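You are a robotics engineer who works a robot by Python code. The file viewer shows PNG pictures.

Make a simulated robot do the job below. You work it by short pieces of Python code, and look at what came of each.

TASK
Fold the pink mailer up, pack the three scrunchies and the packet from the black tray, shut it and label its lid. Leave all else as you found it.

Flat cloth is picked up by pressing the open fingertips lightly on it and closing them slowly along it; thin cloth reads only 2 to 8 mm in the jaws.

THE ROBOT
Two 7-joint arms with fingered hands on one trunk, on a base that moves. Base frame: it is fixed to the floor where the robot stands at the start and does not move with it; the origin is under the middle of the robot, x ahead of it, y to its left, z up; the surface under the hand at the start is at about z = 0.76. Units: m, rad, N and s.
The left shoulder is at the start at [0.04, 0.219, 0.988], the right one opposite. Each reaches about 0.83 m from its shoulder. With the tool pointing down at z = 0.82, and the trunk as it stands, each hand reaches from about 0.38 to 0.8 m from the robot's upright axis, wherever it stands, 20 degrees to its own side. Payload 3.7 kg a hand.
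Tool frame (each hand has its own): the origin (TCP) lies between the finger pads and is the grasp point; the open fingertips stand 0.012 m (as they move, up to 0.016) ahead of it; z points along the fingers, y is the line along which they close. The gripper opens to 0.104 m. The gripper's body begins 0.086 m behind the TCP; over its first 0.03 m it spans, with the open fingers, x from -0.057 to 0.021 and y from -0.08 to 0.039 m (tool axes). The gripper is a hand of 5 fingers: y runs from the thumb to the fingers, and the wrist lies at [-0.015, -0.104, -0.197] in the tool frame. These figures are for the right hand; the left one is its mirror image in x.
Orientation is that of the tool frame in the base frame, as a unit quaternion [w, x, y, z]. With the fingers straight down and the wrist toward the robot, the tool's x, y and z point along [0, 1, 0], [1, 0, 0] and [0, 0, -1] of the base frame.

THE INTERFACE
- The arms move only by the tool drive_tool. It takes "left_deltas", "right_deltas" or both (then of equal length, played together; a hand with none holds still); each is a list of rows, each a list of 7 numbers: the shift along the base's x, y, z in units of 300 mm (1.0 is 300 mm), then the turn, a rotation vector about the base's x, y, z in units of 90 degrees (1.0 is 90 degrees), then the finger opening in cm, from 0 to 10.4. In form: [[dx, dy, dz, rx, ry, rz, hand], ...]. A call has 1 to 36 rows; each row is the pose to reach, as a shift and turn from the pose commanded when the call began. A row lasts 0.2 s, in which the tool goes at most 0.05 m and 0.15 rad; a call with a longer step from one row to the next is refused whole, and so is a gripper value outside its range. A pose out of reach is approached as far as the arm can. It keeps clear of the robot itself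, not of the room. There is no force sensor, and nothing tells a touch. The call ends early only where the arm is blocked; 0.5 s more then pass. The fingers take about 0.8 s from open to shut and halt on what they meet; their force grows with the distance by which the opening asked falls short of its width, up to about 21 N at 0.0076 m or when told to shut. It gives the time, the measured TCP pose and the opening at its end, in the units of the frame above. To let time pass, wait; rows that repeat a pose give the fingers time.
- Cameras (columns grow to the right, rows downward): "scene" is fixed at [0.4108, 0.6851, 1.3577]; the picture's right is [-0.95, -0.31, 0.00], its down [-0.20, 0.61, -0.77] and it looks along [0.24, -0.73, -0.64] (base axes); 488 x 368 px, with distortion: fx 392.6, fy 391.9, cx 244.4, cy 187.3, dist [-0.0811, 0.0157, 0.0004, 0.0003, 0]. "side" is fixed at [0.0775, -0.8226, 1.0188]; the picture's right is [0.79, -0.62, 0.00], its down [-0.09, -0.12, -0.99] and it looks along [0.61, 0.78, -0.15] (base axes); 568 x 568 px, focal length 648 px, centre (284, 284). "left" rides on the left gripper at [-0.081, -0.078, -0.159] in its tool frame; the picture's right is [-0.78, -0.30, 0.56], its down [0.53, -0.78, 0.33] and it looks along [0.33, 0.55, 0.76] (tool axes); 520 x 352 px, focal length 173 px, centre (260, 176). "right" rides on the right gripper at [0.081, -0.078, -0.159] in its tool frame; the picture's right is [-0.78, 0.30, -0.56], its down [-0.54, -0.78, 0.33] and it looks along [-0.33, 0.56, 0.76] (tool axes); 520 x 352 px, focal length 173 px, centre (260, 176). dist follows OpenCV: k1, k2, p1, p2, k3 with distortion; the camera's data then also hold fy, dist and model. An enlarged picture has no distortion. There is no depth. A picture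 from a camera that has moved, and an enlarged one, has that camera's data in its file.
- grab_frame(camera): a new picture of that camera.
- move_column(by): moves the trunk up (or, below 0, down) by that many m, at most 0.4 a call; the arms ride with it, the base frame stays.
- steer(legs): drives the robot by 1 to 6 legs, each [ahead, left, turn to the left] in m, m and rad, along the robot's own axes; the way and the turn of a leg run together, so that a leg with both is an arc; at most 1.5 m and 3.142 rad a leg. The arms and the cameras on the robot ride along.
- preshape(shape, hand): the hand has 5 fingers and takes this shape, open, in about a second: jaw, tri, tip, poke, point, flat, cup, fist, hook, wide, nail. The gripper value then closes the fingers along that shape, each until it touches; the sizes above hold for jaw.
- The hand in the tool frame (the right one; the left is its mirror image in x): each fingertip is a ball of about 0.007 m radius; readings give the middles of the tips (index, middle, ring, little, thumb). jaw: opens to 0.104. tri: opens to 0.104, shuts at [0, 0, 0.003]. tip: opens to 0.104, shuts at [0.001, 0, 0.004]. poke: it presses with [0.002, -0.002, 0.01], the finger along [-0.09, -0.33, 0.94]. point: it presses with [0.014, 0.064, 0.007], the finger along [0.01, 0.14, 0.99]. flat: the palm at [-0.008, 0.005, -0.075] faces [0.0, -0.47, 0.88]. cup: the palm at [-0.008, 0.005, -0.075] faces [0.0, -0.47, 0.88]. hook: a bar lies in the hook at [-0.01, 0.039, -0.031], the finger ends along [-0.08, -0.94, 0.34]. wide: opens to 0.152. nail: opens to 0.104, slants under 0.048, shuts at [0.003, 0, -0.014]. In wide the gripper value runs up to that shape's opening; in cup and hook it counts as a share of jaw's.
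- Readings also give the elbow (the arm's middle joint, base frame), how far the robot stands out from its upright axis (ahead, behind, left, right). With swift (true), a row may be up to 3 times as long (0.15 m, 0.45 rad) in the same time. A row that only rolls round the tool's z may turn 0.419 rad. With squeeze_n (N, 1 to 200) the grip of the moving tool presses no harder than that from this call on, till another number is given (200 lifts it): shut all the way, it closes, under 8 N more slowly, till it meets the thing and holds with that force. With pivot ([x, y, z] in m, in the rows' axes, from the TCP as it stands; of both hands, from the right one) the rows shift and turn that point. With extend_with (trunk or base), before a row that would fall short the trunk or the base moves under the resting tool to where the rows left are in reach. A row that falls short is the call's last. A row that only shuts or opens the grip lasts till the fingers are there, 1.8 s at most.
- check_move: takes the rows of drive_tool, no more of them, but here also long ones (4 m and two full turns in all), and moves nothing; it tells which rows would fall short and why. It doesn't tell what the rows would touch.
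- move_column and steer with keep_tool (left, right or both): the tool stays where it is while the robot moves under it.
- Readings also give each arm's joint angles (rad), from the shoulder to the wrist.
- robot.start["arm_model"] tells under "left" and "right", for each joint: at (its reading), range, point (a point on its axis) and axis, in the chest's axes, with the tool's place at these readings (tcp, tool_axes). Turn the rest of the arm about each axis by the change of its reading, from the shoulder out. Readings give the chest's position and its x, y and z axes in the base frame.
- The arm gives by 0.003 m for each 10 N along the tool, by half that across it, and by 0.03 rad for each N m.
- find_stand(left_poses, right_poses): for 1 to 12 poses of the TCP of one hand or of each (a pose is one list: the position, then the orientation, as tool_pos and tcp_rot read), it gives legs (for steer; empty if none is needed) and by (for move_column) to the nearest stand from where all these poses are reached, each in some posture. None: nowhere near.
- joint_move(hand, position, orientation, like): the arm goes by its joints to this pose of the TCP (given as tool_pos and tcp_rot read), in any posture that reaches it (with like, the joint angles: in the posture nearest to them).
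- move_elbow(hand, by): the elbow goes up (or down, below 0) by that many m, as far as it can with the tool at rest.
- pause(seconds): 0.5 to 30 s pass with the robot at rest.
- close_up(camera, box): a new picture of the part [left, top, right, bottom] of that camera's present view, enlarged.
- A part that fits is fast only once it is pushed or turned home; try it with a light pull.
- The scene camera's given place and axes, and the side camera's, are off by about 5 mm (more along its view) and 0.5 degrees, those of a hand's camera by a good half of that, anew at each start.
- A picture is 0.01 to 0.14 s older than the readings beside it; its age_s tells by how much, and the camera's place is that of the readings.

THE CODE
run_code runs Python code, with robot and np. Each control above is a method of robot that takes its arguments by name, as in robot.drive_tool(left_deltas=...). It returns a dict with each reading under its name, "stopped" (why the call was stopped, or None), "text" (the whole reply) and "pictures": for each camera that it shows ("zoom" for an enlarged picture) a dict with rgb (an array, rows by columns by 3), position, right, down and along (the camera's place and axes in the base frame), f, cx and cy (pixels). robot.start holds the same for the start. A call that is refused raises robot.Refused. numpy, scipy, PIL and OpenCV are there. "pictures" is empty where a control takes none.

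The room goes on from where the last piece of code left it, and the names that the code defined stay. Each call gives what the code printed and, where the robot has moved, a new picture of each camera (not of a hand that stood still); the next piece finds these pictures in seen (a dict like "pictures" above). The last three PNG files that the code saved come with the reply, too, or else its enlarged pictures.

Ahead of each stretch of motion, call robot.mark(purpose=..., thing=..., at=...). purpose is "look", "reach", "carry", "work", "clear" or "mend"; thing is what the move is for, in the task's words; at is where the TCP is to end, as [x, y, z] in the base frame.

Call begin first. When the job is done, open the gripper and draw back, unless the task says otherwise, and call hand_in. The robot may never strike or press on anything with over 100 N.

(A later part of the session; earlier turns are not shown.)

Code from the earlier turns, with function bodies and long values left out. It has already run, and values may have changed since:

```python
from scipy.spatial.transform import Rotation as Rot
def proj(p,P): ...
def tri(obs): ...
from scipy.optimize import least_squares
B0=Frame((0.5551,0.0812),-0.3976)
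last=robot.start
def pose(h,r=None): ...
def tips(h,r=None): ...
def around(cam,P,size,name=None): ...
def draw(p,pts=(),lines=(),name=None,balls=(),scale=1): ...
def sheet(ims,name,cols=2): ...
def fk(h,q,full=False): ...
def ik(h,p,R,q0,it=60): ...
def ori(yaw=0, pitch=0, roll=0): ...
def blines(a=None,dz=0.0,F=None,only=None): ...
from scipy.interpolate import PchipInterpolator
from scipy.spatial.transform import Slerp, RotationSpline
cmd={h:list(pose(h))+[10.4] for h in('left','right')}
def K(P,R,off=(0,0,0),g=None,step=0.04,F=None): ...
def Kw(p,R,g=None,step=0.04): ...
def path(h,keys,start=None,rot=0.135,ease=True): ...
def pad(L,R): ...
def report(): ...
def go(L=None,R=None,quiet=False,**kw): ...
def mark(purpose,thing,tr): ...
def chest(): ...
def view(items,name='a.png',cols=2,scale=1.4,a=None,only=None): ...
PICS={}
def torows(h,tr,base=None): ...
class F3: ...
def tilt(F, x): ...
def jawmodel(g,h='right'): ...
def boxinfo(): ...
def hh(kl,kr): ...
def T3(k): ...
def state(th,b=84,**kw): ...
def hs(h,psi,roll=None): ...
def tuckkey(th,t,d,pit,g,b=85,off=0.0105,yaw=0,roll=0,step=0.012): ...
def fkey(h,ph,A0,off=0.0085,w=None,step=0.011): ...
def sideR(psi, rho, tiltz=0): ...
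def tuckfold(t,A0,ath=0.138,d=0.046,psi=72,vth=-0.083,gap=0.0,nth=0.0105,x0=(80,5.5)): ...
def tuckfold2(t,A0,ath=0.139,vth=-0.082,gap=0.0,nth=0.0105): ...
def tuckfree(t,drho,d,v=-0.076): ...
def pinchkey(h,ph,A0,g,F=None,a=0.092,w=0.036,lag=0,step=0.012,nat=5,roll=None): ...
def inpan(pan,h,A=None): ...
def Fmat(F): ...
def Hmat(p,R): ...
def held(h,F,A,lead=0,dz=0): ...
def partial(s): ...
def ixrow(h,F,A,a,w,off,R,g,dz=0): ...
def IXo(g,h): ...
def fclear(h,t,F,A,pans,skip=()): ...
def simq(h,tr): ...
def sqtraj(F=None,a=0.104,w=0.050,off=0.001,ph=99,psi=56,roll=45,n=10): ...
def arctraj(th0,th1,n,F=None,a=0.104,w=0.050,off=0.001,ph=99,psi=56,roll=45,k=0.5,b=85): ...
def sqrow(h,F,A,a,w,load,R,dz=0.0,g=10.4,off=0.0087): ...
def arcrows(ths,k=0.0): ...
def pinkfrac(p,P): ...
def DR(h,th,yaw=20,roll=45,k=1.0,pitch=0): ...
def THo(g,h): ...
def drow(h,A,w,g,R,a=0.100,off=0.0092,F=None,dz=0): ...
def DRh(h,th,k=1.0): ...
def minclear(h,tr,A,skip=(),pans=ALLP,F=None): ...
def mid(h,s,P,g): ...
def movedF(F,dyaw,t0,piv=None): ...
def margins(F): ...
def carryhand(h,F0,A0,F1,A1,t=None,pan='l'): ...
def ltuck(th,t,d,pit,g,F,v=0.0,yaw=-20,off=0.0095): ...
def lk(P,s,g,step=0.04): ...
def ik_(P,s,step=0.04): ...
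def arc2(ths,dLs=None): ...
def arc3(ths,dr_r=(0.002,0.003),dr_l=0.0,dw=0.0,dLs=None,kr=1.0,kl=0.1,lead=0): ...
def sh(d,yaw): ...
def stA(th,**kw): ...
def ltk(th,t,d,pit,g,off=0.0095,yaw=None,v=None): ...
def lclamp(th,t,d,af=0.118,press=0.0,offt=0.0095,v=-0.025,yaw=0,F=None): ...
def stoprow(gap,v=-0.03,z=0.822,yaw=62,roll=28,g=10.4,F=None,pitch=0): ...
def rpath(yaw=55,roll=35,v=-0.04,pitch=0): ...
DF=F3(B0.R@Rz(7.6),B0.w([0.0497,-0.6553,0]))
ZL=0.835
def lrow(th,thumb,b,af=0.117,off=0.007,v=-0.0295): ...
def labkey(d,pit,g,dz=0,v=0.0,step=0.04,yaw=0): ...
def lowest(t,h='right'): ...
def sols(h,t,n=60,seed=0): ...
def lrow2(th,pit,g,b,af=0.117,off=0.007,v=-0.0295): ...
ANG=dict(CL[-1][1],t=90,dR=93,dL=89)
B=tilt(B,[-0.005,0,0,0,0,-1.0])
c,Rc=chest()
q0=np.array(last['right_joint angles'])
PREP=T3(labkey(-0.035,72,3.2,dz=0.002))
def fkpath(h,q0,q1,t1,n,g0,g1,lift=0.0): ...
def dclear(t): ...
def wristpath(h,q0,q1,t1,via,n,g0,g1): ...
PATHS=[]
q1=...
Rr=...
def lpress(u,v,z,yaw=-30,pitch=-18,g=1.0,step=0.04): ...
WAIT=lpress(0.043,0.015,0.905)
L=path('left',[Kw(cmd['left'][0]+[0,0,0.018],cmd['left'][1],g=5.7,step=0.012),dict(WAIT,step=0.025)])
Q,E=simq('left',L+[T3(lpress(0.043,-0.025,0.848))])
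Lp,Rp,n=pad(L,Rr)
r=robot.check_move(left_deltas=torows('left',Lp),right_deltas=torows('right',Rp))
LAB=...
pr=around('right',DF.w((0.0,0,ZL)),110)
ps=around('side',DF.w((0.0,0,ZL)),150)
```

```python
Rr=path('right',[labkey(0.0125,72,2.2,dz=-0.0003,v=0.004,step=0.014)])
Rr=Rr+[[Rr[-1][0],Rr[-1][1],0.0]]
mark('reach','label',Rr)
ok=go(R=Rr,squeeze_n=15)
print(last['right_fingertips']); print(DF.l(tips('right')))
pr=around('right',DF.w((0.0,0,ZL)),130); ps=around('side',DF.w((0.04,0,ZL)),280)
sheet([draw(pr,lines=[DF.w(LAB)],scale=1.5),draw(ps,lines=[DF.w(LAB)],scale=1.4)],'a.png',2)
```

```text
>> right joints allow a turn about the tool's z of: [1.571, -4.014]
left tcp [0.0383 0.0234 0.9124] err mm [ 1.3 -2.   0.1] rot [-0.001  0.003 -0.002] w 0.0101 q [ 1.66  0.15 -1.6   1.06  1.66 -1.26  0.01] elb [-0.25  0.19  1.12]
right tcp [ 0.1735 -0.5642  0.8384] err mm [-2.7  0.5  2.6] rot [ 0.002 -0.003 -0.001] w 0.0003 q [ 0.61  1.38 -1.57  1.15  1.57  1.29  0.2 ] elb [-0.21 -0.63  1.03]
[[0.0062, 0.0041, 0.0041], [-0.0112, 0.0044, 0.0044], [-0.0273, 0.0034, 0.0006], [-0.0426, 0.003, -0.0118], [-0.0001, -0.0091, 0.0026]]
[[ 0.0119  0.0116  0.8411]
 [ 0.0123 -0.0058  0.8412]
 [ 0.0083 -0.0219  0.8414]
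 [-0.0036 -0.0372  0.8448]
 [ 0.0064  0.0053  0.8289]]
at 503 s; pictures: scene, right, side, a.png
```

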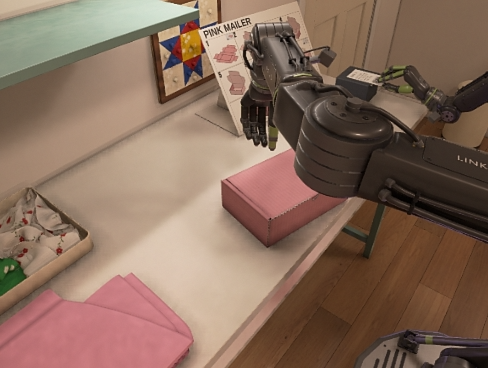

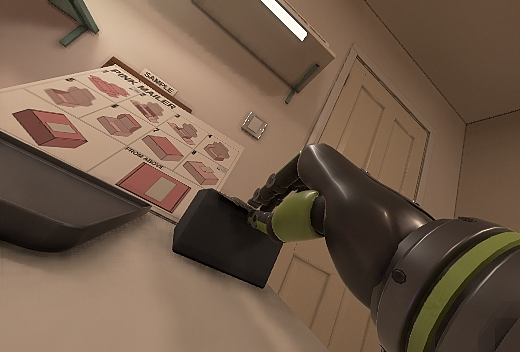

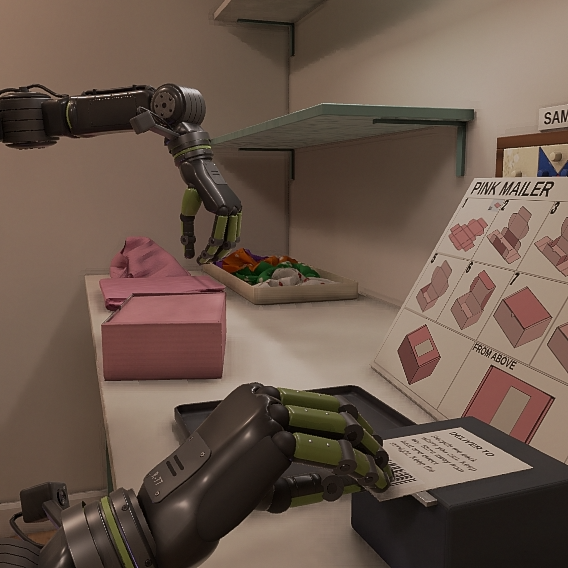

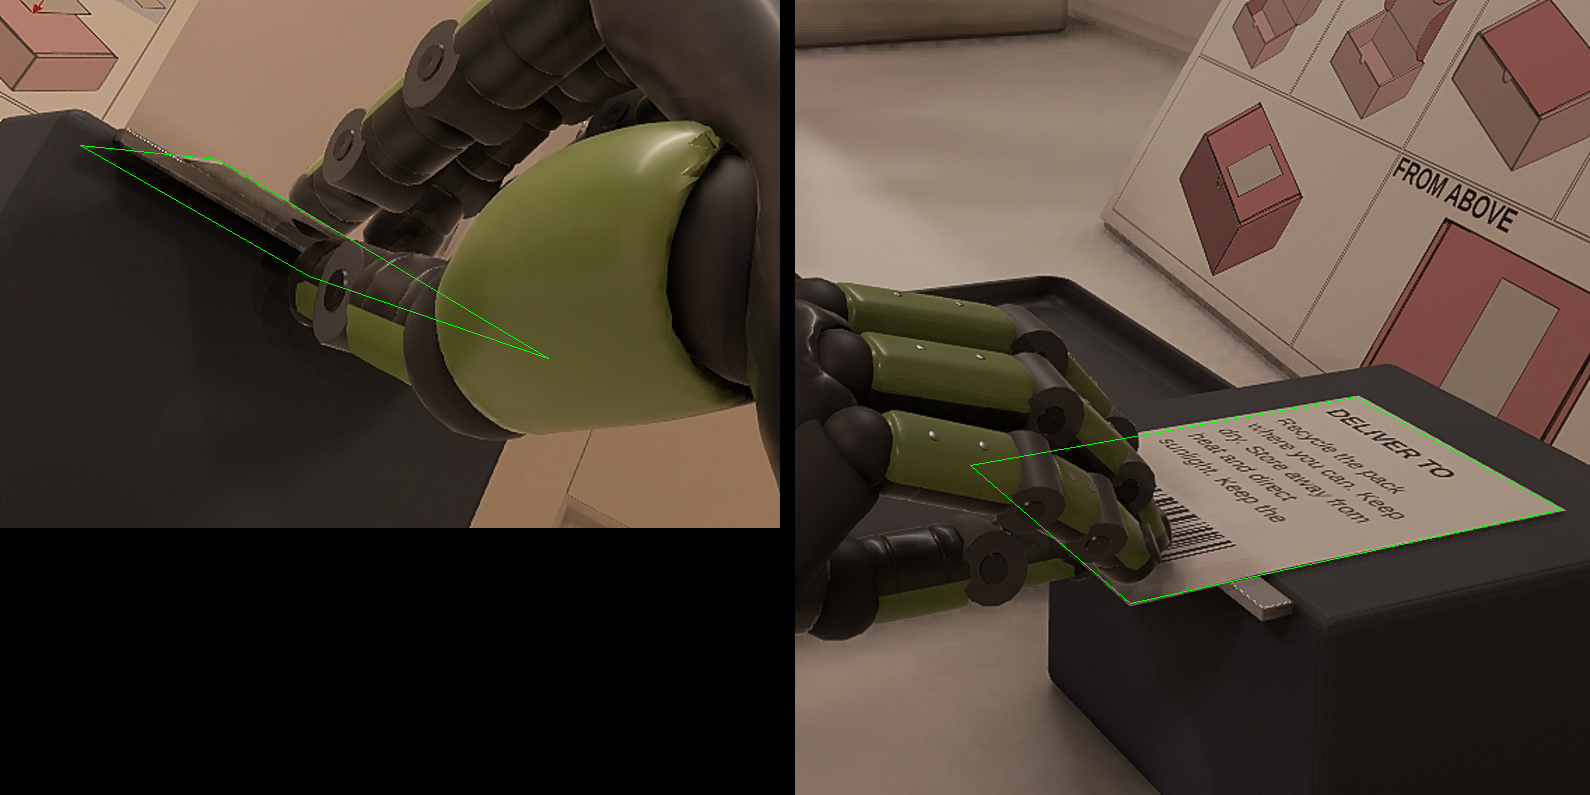

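```python
p,Rq,g=cmd['right']
Rr=[[p+DF.R@np.array(d),Rq,0.0] for d in((0,0,0.002),(-0.001,0,0.007),(-0.002,0,0.013),(-0.004,0,0.020))]
mark('carry','label',Rr)
ok=go(R=Rr)
print(last['right_fingertips']); print(DF.l(tips('right')))
pr=around('right',DF.w((0.02,0,ZL+0.01)),170); ps=around('side',DF.w((0.04,0,ZL)),280)
sheet([draw(pr,lines=[DF.w(LAB)],scale=1.5),draw(ps,lines=[DF.w(LAB)],scale=1.4)],'a.png',2)
```

```text
>> right joints allow a turn about the tool's z of: [1.571, -4.014]
left tcp [0.0385 0.0233 0.9124] err mm [ 1.5 -2.1  0.1] rot [-0.001  0.003 -0.002] w 0.0101 q [ 1.66  0.15 -1.6   1.07  1.66 -1.26  0.01] elb [-0.25  0.19  1.12]
right tcp [ 0.1714 -0.5675  0.8561] err mm [-1.1 -1.4  0.3] rot [-0.    -0.001 -0.002] w 0.0003 q [ 0.62  1.44 -1.55  1.23  1.56  1.26  0.18] elb [-0.22 -0.64  1.05]
[[0.0045, 0.0027, 0.0035], [-0.0107, 0.0038, 0.0035], [-0.0265, 0.0005, 0.0001], [-0.0427, 0.002, -0.0129], [0.0005, -0.0057, 0.0021]]
[[ 0.0078  0.0075  0.8576]
 [ 0.0081 -0.0077  0.8586]
 [ 0.0039 -0.0235  0.8566]
 [-0.0081 -0.0397  0.862 ]
 [ 0.0039  0.0035  0.85  ]]
at 504 s; pictures: scene, right, side, a.png
```

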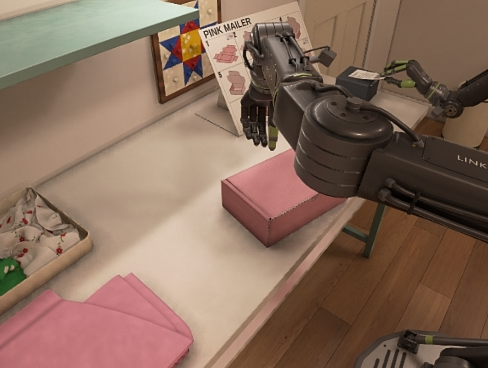

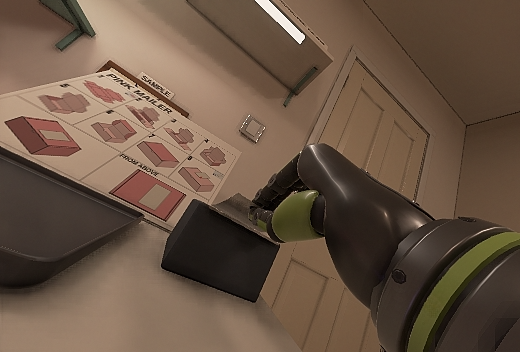

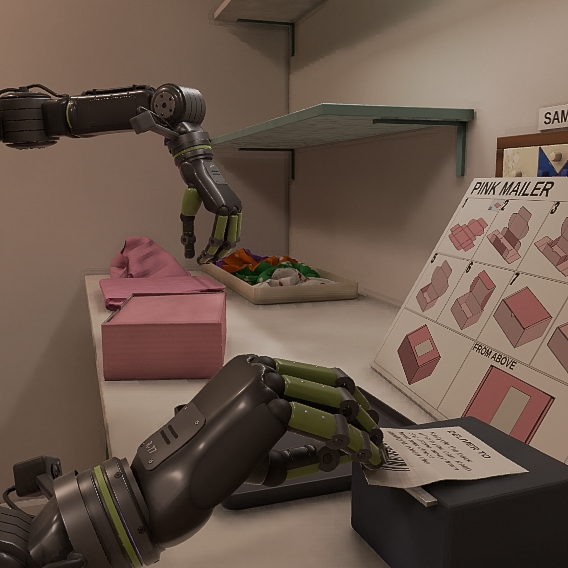

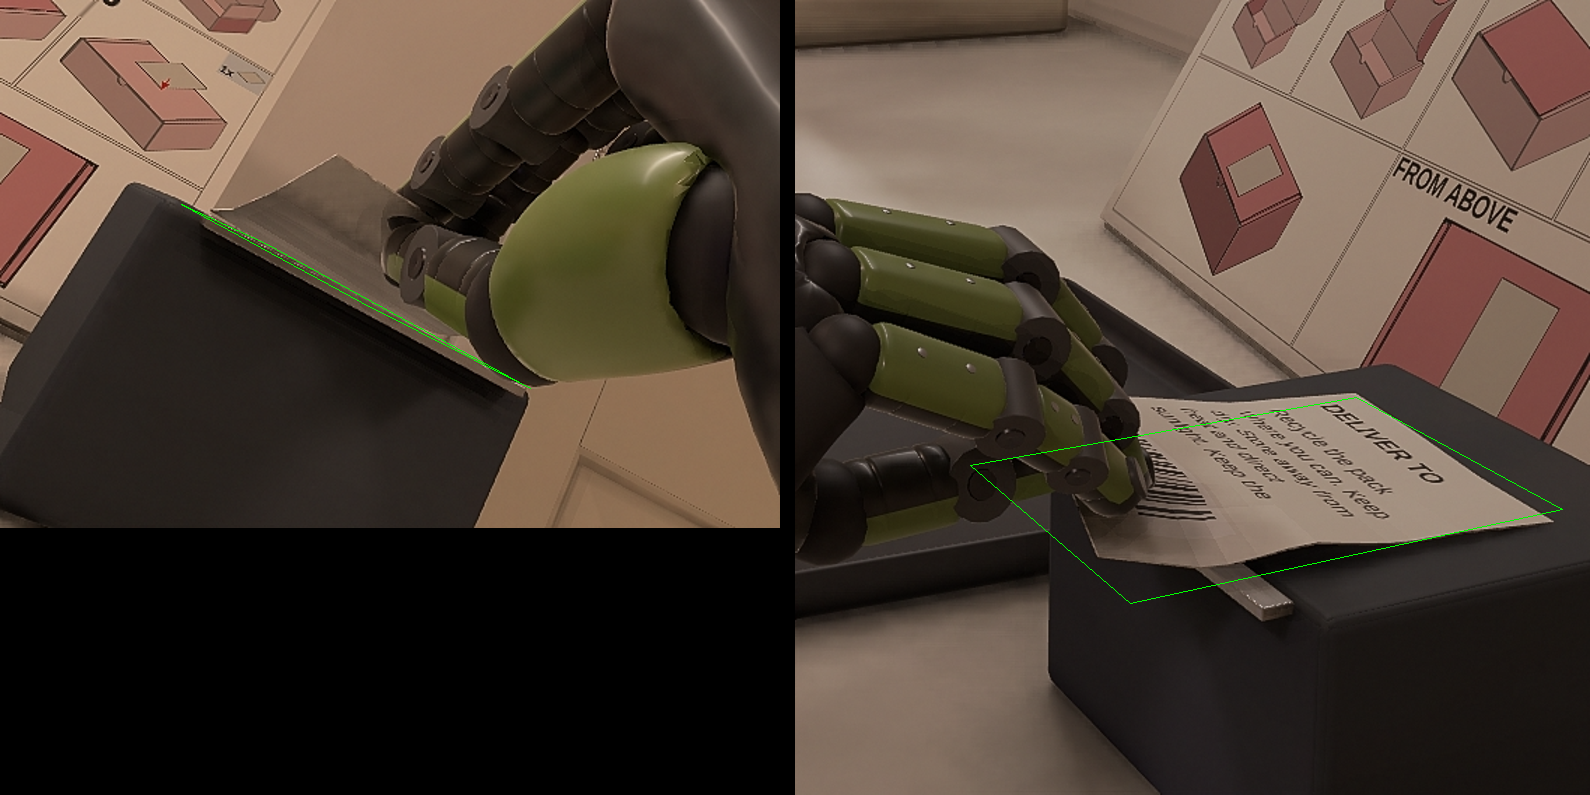

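```python
Rr=path('right',[labkey(0.0,78,0.0,dz=0.055,v=0.006,step=0.016),labkey(-0.015,86,0.0,dz=0.095,v=0.03,step=0.022)])
Q,E=simq('right',Rr); print(np.round(Q[-1],2),E,len(Rr))
mark('carry','label',Rr)
ok=go(R=Rr,squeeze_n=5)
print(last['right_fingertips']); print(DF.l(tips('right')))
c0=pose('right')[0]+DF.R@np.array([0.04,0,-0.02])
pr=around('right',c0,230); ps=around('side',c0,330); pc=around('scene',c0,90)
PICS.update({0:pr,1:ps,2:pc})
sheet([draw(pr,scale=1.4),draw(ps,scale=1.4),draw(pc,scale=1.4)],'a.png',2)
```

```text
[ 0.58  1.53 -1.48  1.43  1.61  1.48  0.06] 4.0067746365389385e-06 5
  >> right joints allow a turn about the tool's z of: [1.745, -5.76]
left tcp [0.0384 0.0234 0.9123] err mm [ 1.5 -2.   0. ] rot [-0.001  0.003 -0.002] w 0.0101 q [ 1.66  0.15 -1.6   1.06  1.66 -1.26  0.01] elb [-0.25  0.19  1.12]
right tcp [ 0.1411 -0.5492  0.9311] err mm [-0.7 -0.3  0.9] rot [-0.001  0.002  0.001] w 0.0003 q [ 0.6   1.53 -1.51  1.42  1.61  1.48  0.07] elb [-0.23 -0.64  1.07]
[[0.0064, 0.0031, 0.004], [-0.0111, 0.0054, 0.0043], [-0.0273, 0.0015, 0.0001], [-0.0427, 0.002, -0.0129], [-0.0003, -0.0069, 0.0034]]
[[-0.0151  0.0363  0.9339]
 [-0.0146  0.0188  0.9362]
 [-0.0191  0.0026  0.9326]
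 [-0.032  -0.0128  0.934 ]
 [-0.0164  0.0296  0.924 ]]
at 506 s; pictures: scene, right, side, a.png
```

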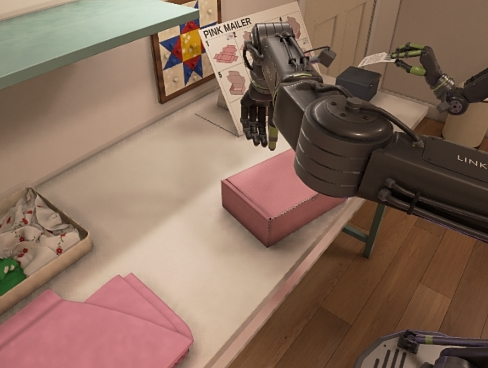

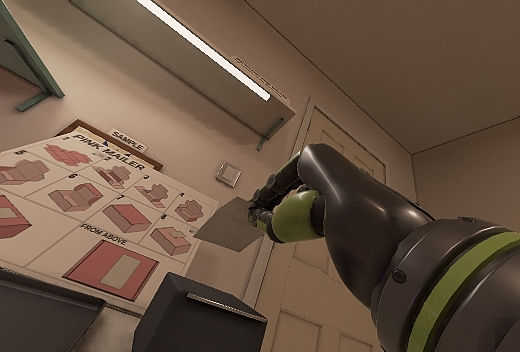

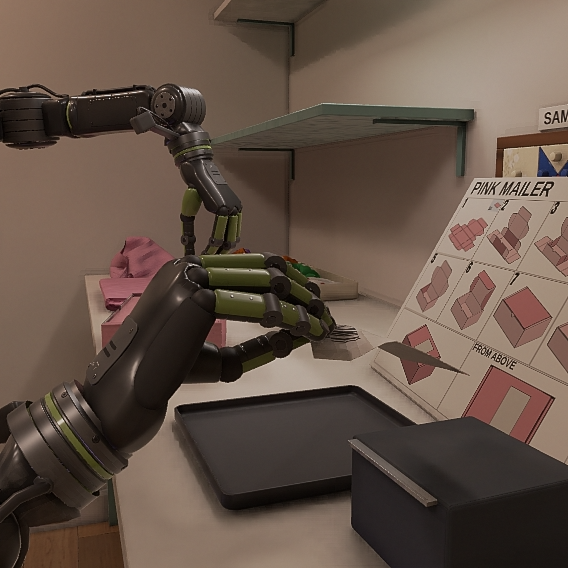

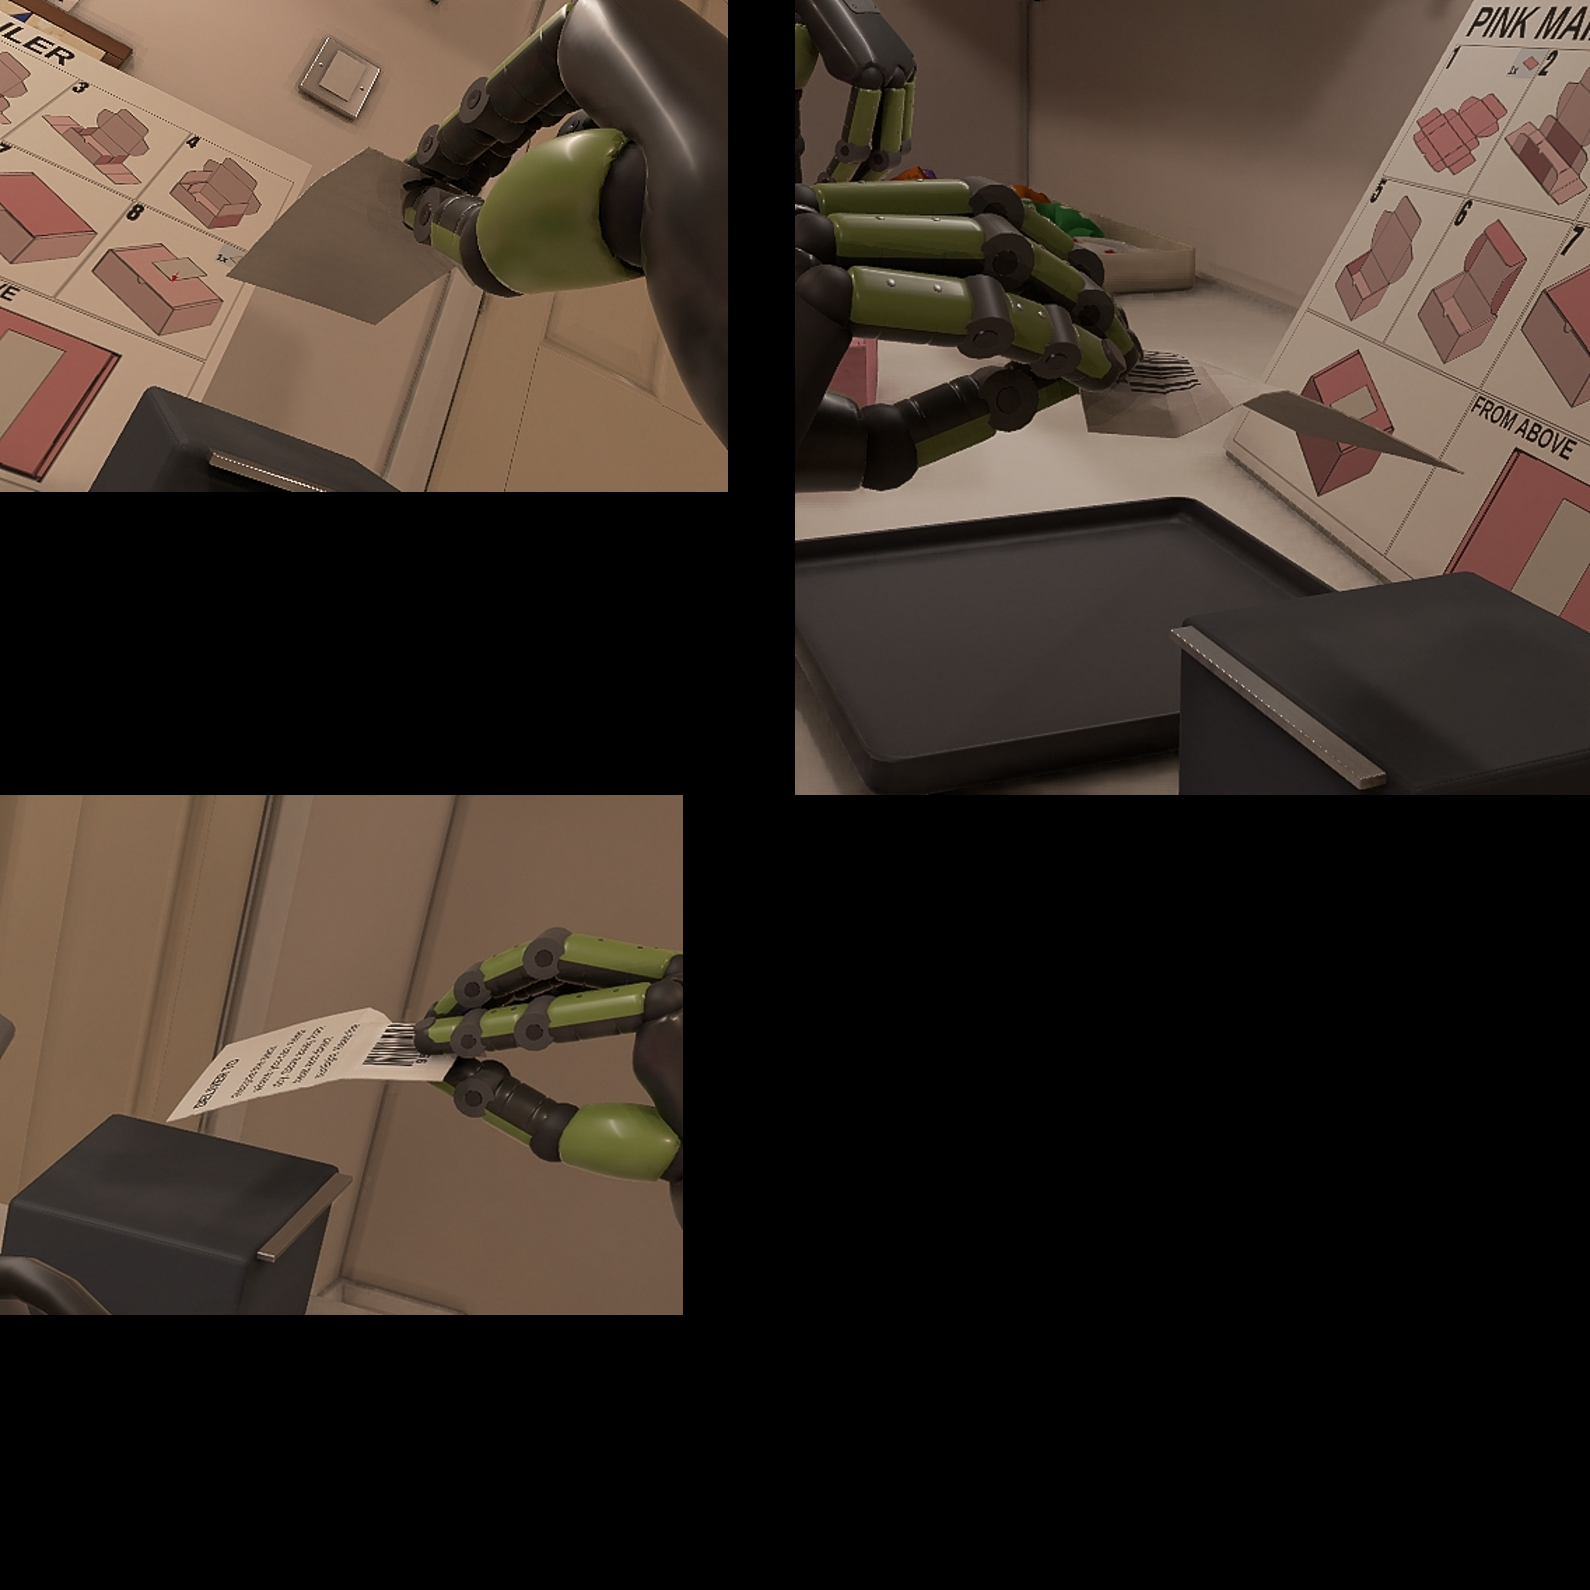

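```python
s=1.4; P_,R_=pose('right')
LCORN={}
for nm,obs in(('NL',[(0,(369,148)),(2,(443,285))]),('FL',[(0,(228,274)),(2,(168,325))]),('FR',[(0,(376,324)),(1,(668,472))]),('FR2',[(0,(376,324)),(2,(228,245))]),('FL2',[(0,(228,274)),(1,(505,432))])):
    X,e=tri([(PICS[i],np.array(uv)/s) for i,uv in obs]); LCORN[nm]=(X-P_)@R_; print(nm,np.round(DF.l(X),4),'tool',np.round(LCORN[nm],4),np.round(e,4))
print(np.linalg.norm(LCORN['FL']-LCORN['FR']),np.linalg.norm(LCORN['FL']-LCORN['NL']))
for nm in('FL','FR','NL'): print(nm,np.round(proj(PICS[1],P_+R_@LCORN[nm])*s))
```

```text
NL [-0.0284  0.062   0.9266] tool [ 0.0321 -0.0052 -0.0087] [0.0009 0.0009]
FL [0.076  0.0607 0.8864] tool [ 0.0307 -0.0378  0.0982] [0.0012 0.0012]
FR [ 0.0793 -0.0149  0.8952] tool [-0.0449 -0.0287  0.1009] [0.0004 0.0004]
FR2 [ 0.0794 -0.0148  0.8944] tool [-0.0448 -0.0295  0.101 ] [0.0005 0.0005]
FL2 [0.0762 0.0603 0.8878] tool [ 0.0303 -0.0364  0.0983] [0.0003 0.0003]
0.07615716185115996 0.11184670421529225
FL [504. 437.]
FR [668. 474.]
NL [194. 338.]
at 506 s; pictures: none, as the robot has not moved
```

```python
view([('scene',(0.0,0.05,0.81),140),('left',(0.0,-0.07,0.835),200),('left',(-0.02,0.07,0.835),220)],a=ANG,only=['l','f','oR','oL'],scale=1.5)
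```

```text
at 506 s; pictures: a.png
```

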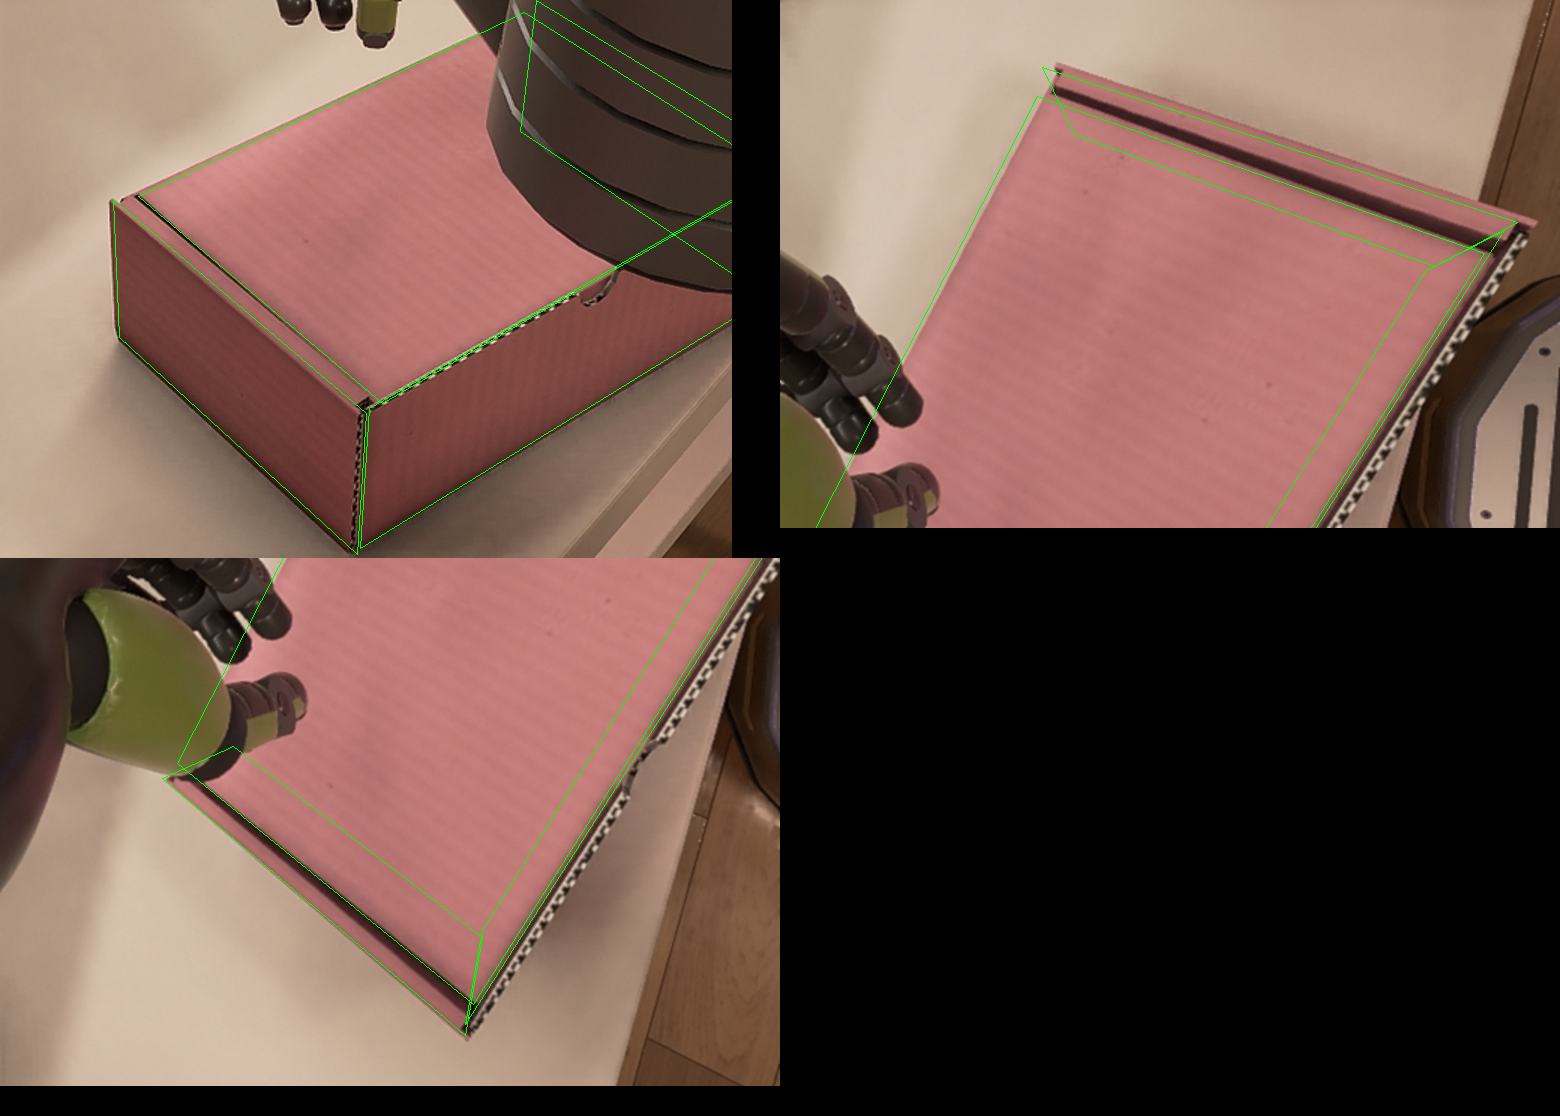

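```python
B=tilt(B,[-0.0012,-0.0005,0,0,0,-0.3]); boxinfo()
def pkey(u,v,z,pit,yaw=0,roll=0,g=0.0,step=0.04): return K((u,v,z),ori(yaw,pit,roll),(0,0,0.0035),g=g,step=step)
k1=pkey(-0.060,-0.0135,0.897,88,step=0.03)
Rm=Slerp([0,1],Rot.from_matrix([cmd['right'][1],k1['R']]))
Rr=path('right',[Kw(B0.w((-0.01,-0.42,0.93)),Rm(0.4).as_matrix(),g=0,step=0.036),Kw(B.w((-0.075,-0.13,0.908)),Rm(0.9).as_matrix(),g=0,step=0.036),k1])
ext=[T3(pkey(-0.037,-0.0135,0.878,88)),T3(pkey(-0.0435,-0.0135,0.859,74))]
Q,E=simq('right',Rr+ext); print(len(Rr),np.round(Q[::3],2),np.round(Q[-3:],2),E)
r=robot.check_move(right_deltas=torows('right',Rr+ext)); print(r['text'])
def labpts(t):
    a=np.linspace(0,1,8)[:,None]; NR=np.array([-0.043,-0.012,-0.009])
    E1=LCORN['NL']*(1-a)+LCORN['FL']*a; E2=NR*(1-a)+LCORN['FR']*a
    return np.concatenate([E1*(1-b)+E2*b for b in np.linspace(0,1,5)])@t[1].T+t[0]
m=jawmodel(1.0,'left'); WL_=m[0]@cmd['left'][1].T+cmd['left'][0]
print([round(float((np.linalg.norm(labpts(t)[:,None]-WL_[None],axis=2)-m[1][None]).min())*1000) for t in (Rr+ext)[-7:]],[round(float(labpts(t)[:,2].min()),3) for t in Rr+ext[:1]],[hh(cmd['left'],t)[0] for t in (Rr+ext)[-5:]],[lowest(t) for t in ext])
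```

```text
box [-0.0095 -0.0625  0.7615] -11.2 margins [0.004, 0.064]
18 [[ 0.6   1.54 -1.5   1.51  1.63  1.48 -0.02]
 [ 0.58  1.47 -1.46  1.86  1.71  1.52 -0.48]
 [ 0.53  1.28 -1.43  2.09  1.71  1.62 -0.93]
 [ 0.45  0.93 -1.4   2.16  1.58  1.69 -1.38]
 [ 0.35  0.53 -1.36  2.03  1.4   1.69 -1.66]
 [ 0.32  0.22 -1.29  1.78  1.32  1.62 -1.71]
 [ 0.37  0.07 -1.2   1.49  1.32  1.56 -1.56]] [[ 0.36  0.07 -1.23  1.58  1.32  1.58 -1.66]
 [ 0.37  0.07 -1.2   1.49  1.32  1.56 -1.56]
 [ 0.28  0.04 -1.13  1.63  1.48  1.49 -1.69]] 9.57485037706555e-06
every row is in reach
right fingertips at the last pose, as now bent (base frame): [[0.482, 0.045, 0.862], [0.473, 0.031, 0.865], [0.46, 0.02, 0.862], [0.441, 0.013, 0.866], [0.475, 0.042, 0.853]]
[105, 85, 62, 46, 43, 53, 86] [0.886, 0.886, 0.886, 0.886, 0.887, 0.887, 0.886, 0.885, 0.882, 0.879, 0.875, 0.872, 0.868, 0.865, 0.863, 0.86, 0.857, 0.856, 0.837] [118, 91, 79, 65, 75] [(63, 'th3'), (64, 'th3')]
at 506 s; pictures: scene, side
```

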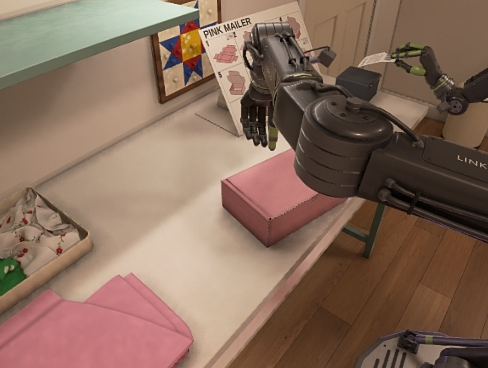

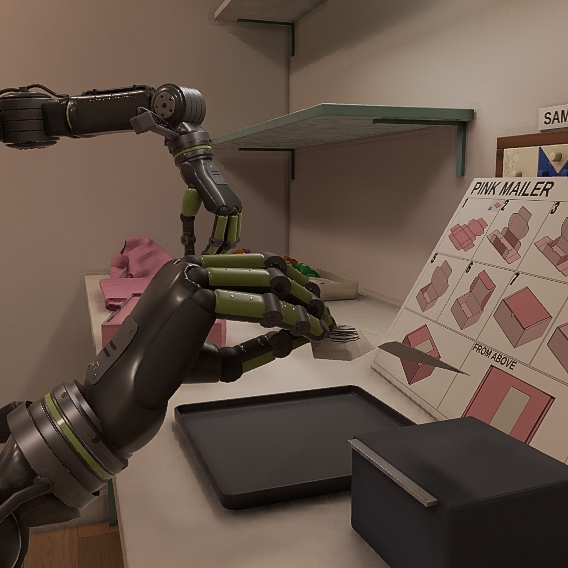

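```python
k1=pkey(-0.045,-0.0135,0.893,88,step=0.025)
Rr=path('right',[Kw(B0.w((-0.01,-0.42,0.93)),Rm(0.4).as_matrix(),g=0,step=0.036),Kw(B.w((-0.065,-0.13,0.910)),Rm(0.9).as_matrix(),g=0,step=0.034),k1])
mark('carry','label',Rr)
ok=go(R=Rr)
print(last['right_fingertips'])
TG=np.array([[0.057,0.0175,0.837],[0.057,-0.0575,0.837],[-0.057,-0.0575,0.836],[-0.057,0.0175,0.836],[0.057,0.0175,0.837]])
def lview(items,scale=1.4,extra=True):
    ims=[]; P_,R_=pose('right')
    for i,(cam,P,s_) in enumerate(items):
        p=around(cam,B.w(P),s_); PICS[i]=p
        ims.append(draw(p,lines=blines(ANG,only=['l'])+[B.w(TG)],balls=[(P_+R_@LCORN[k],0.002) for k in('FL','FR','NL')] if extra else [],scale=scale))
    sheet(ims,'a.png',2)
lview([('scene',(0.0,-0.0,0.85),130),('side',(-0.0,-0.03,0.86),170),('left',(0.0,-0.02,0.85),260),('right',(0.0,-0.02,0.86),260)])
```

```text
>> right joints allow a turn about the tool's z of: [0.698, -1.745]
left tcp [0.0392 0.0247 0.9119] err mm [ 1.2 -1.4 -0.4] rot [-0.005  0.001  0.001] w 0.0101 q [ 1.66  0.14 -1.61  1.07  1.66 -1.26  0.01] elb [-0.25  0.19  1.12]
right tcp [-0.051  -0.0138  0.8927] err mm [-2.5 -0.3 -0.4] rot [-0.004 -0.003 -0.002] w 0.0003 q [ 0.47  0.12 -1.35  1.56  1.44  1.68 -1.64] elb [-0.23 -0.32  0.82]
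[[0.0071, 0.0036, 0.0048], [-0.0112, 0.0049, 0.004], [-0.0282, 0.0, -0.0006], [-0.0427, 0.002, -0.0129], [0.0008, -0.0064, 0.0028]]
at 511 s; pictures: scene, right, side, a.png
```

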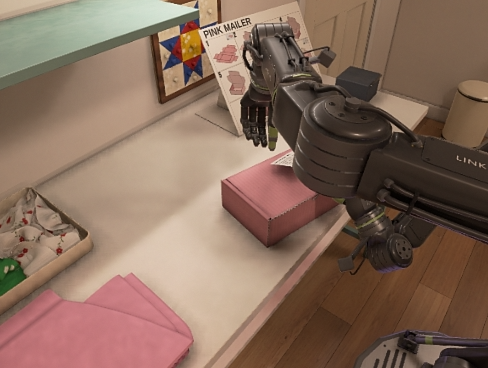

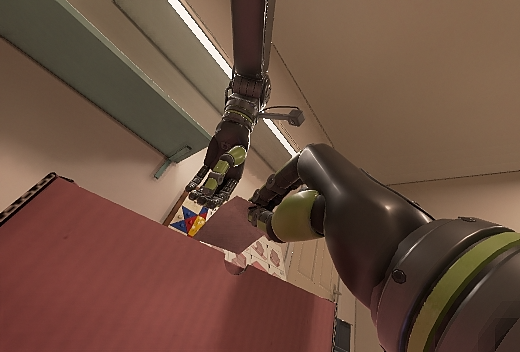

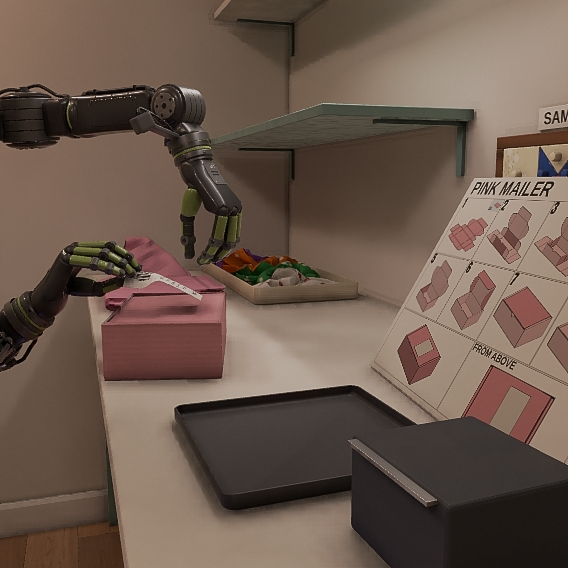

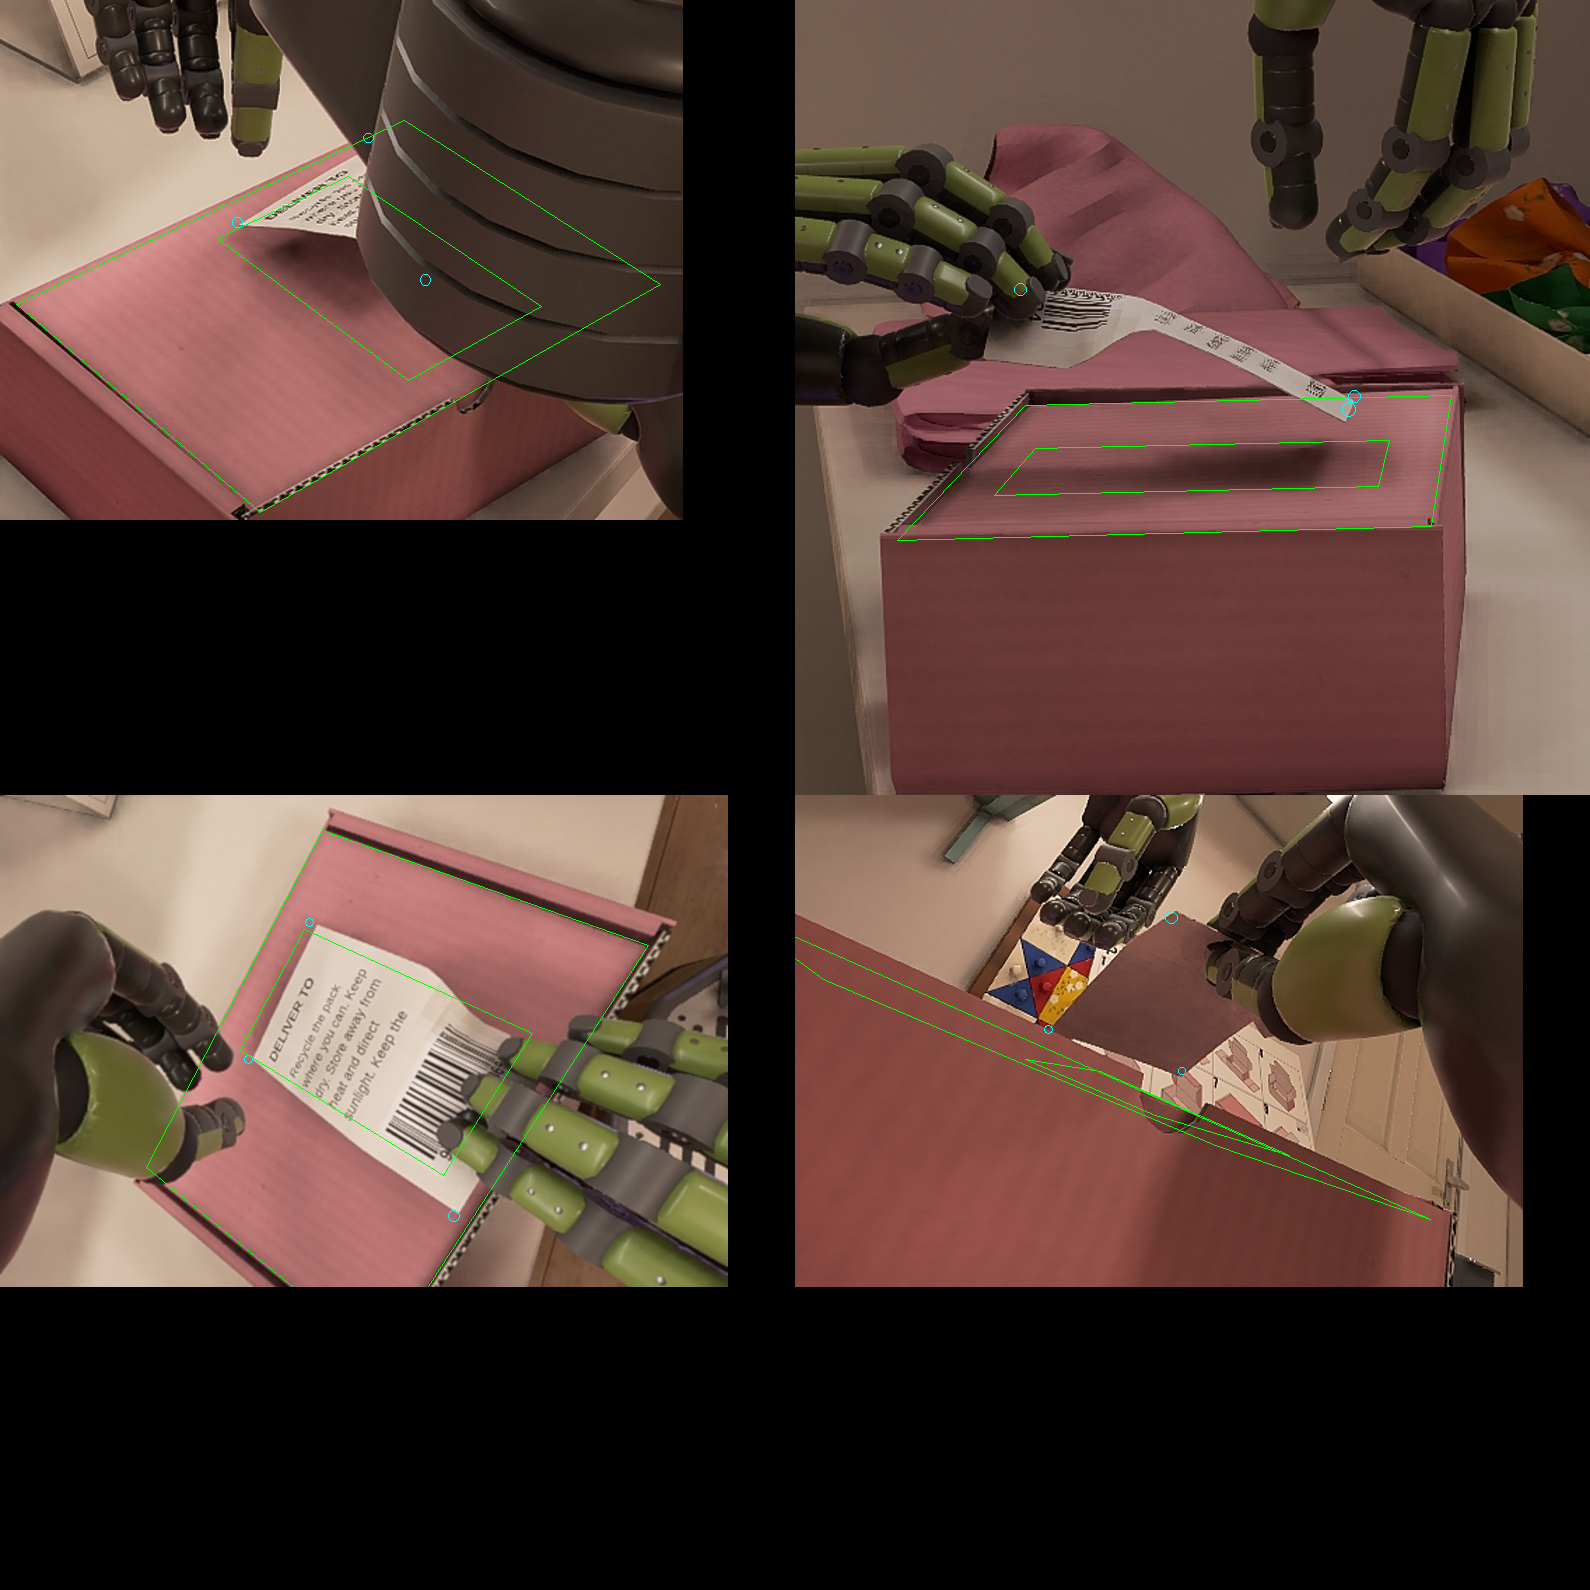

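```python
import inspect
report()
lview([('scene',(0,-0.02,0.85),130),('side',(0,-0.02,0.86),170),('left',(0,-0.02,0.85),260),('right',(0.03,-0.02,0.85),300)])
print(B.l(tips('right')))
print(B.l(tips('left')))
P_,R_=pose('right')
for k in LCORN: print(k,B.l(P_+R_@LCORN[k]))
```

```text
left tcp [0.0392 0.0247 0.9119] err mm [ 1.2 -1.4 -0.4] rot [-0.005  0.001  0.001] w 0.0101 q [ 1.66  0.14 -1.61  1.07  1.66 -1.26  0.01] elb [-0.25  0.19  1.12]
right tcp [-0.051  -0.0138  0.8927] err mm [-2.5 -0.3 -0.4] rot [-0.004 -0.003 -0.002] w 0.0003 q [ 0.47  0.12 -1.35  1.56  1.44  1.68 -1.64] elb [-0.23 -0.32  0.82]
[[-0.0461 -0.0067  0.8961]
 [-0.0468 -0.025   0.8975]
 [-0.0516 -0.042   0.8928]
 [-0.0639 -0.0564  0.8953]
 [-0.0484 -0.013   0.8862]]
[[0.045  0.0141 0.9045]
 [0.0543 0.03   0.9053]
 [0.0637 0.043  0.907 ]
 [0.0761 0.0525 0.9178]
 [0.028  0.0309 0.9128]]
NL [-0.0598  0.0183  0.8877]
FL [0.046  0.0166 0.8517]
FR [ 0.0488 -0.0589  0.8609]
FR2 [ 0.049  -0.0589  0.8601]
FL2 [0.0462 0.0162 0.853 ]
at 511 s; pictures: a.png
```

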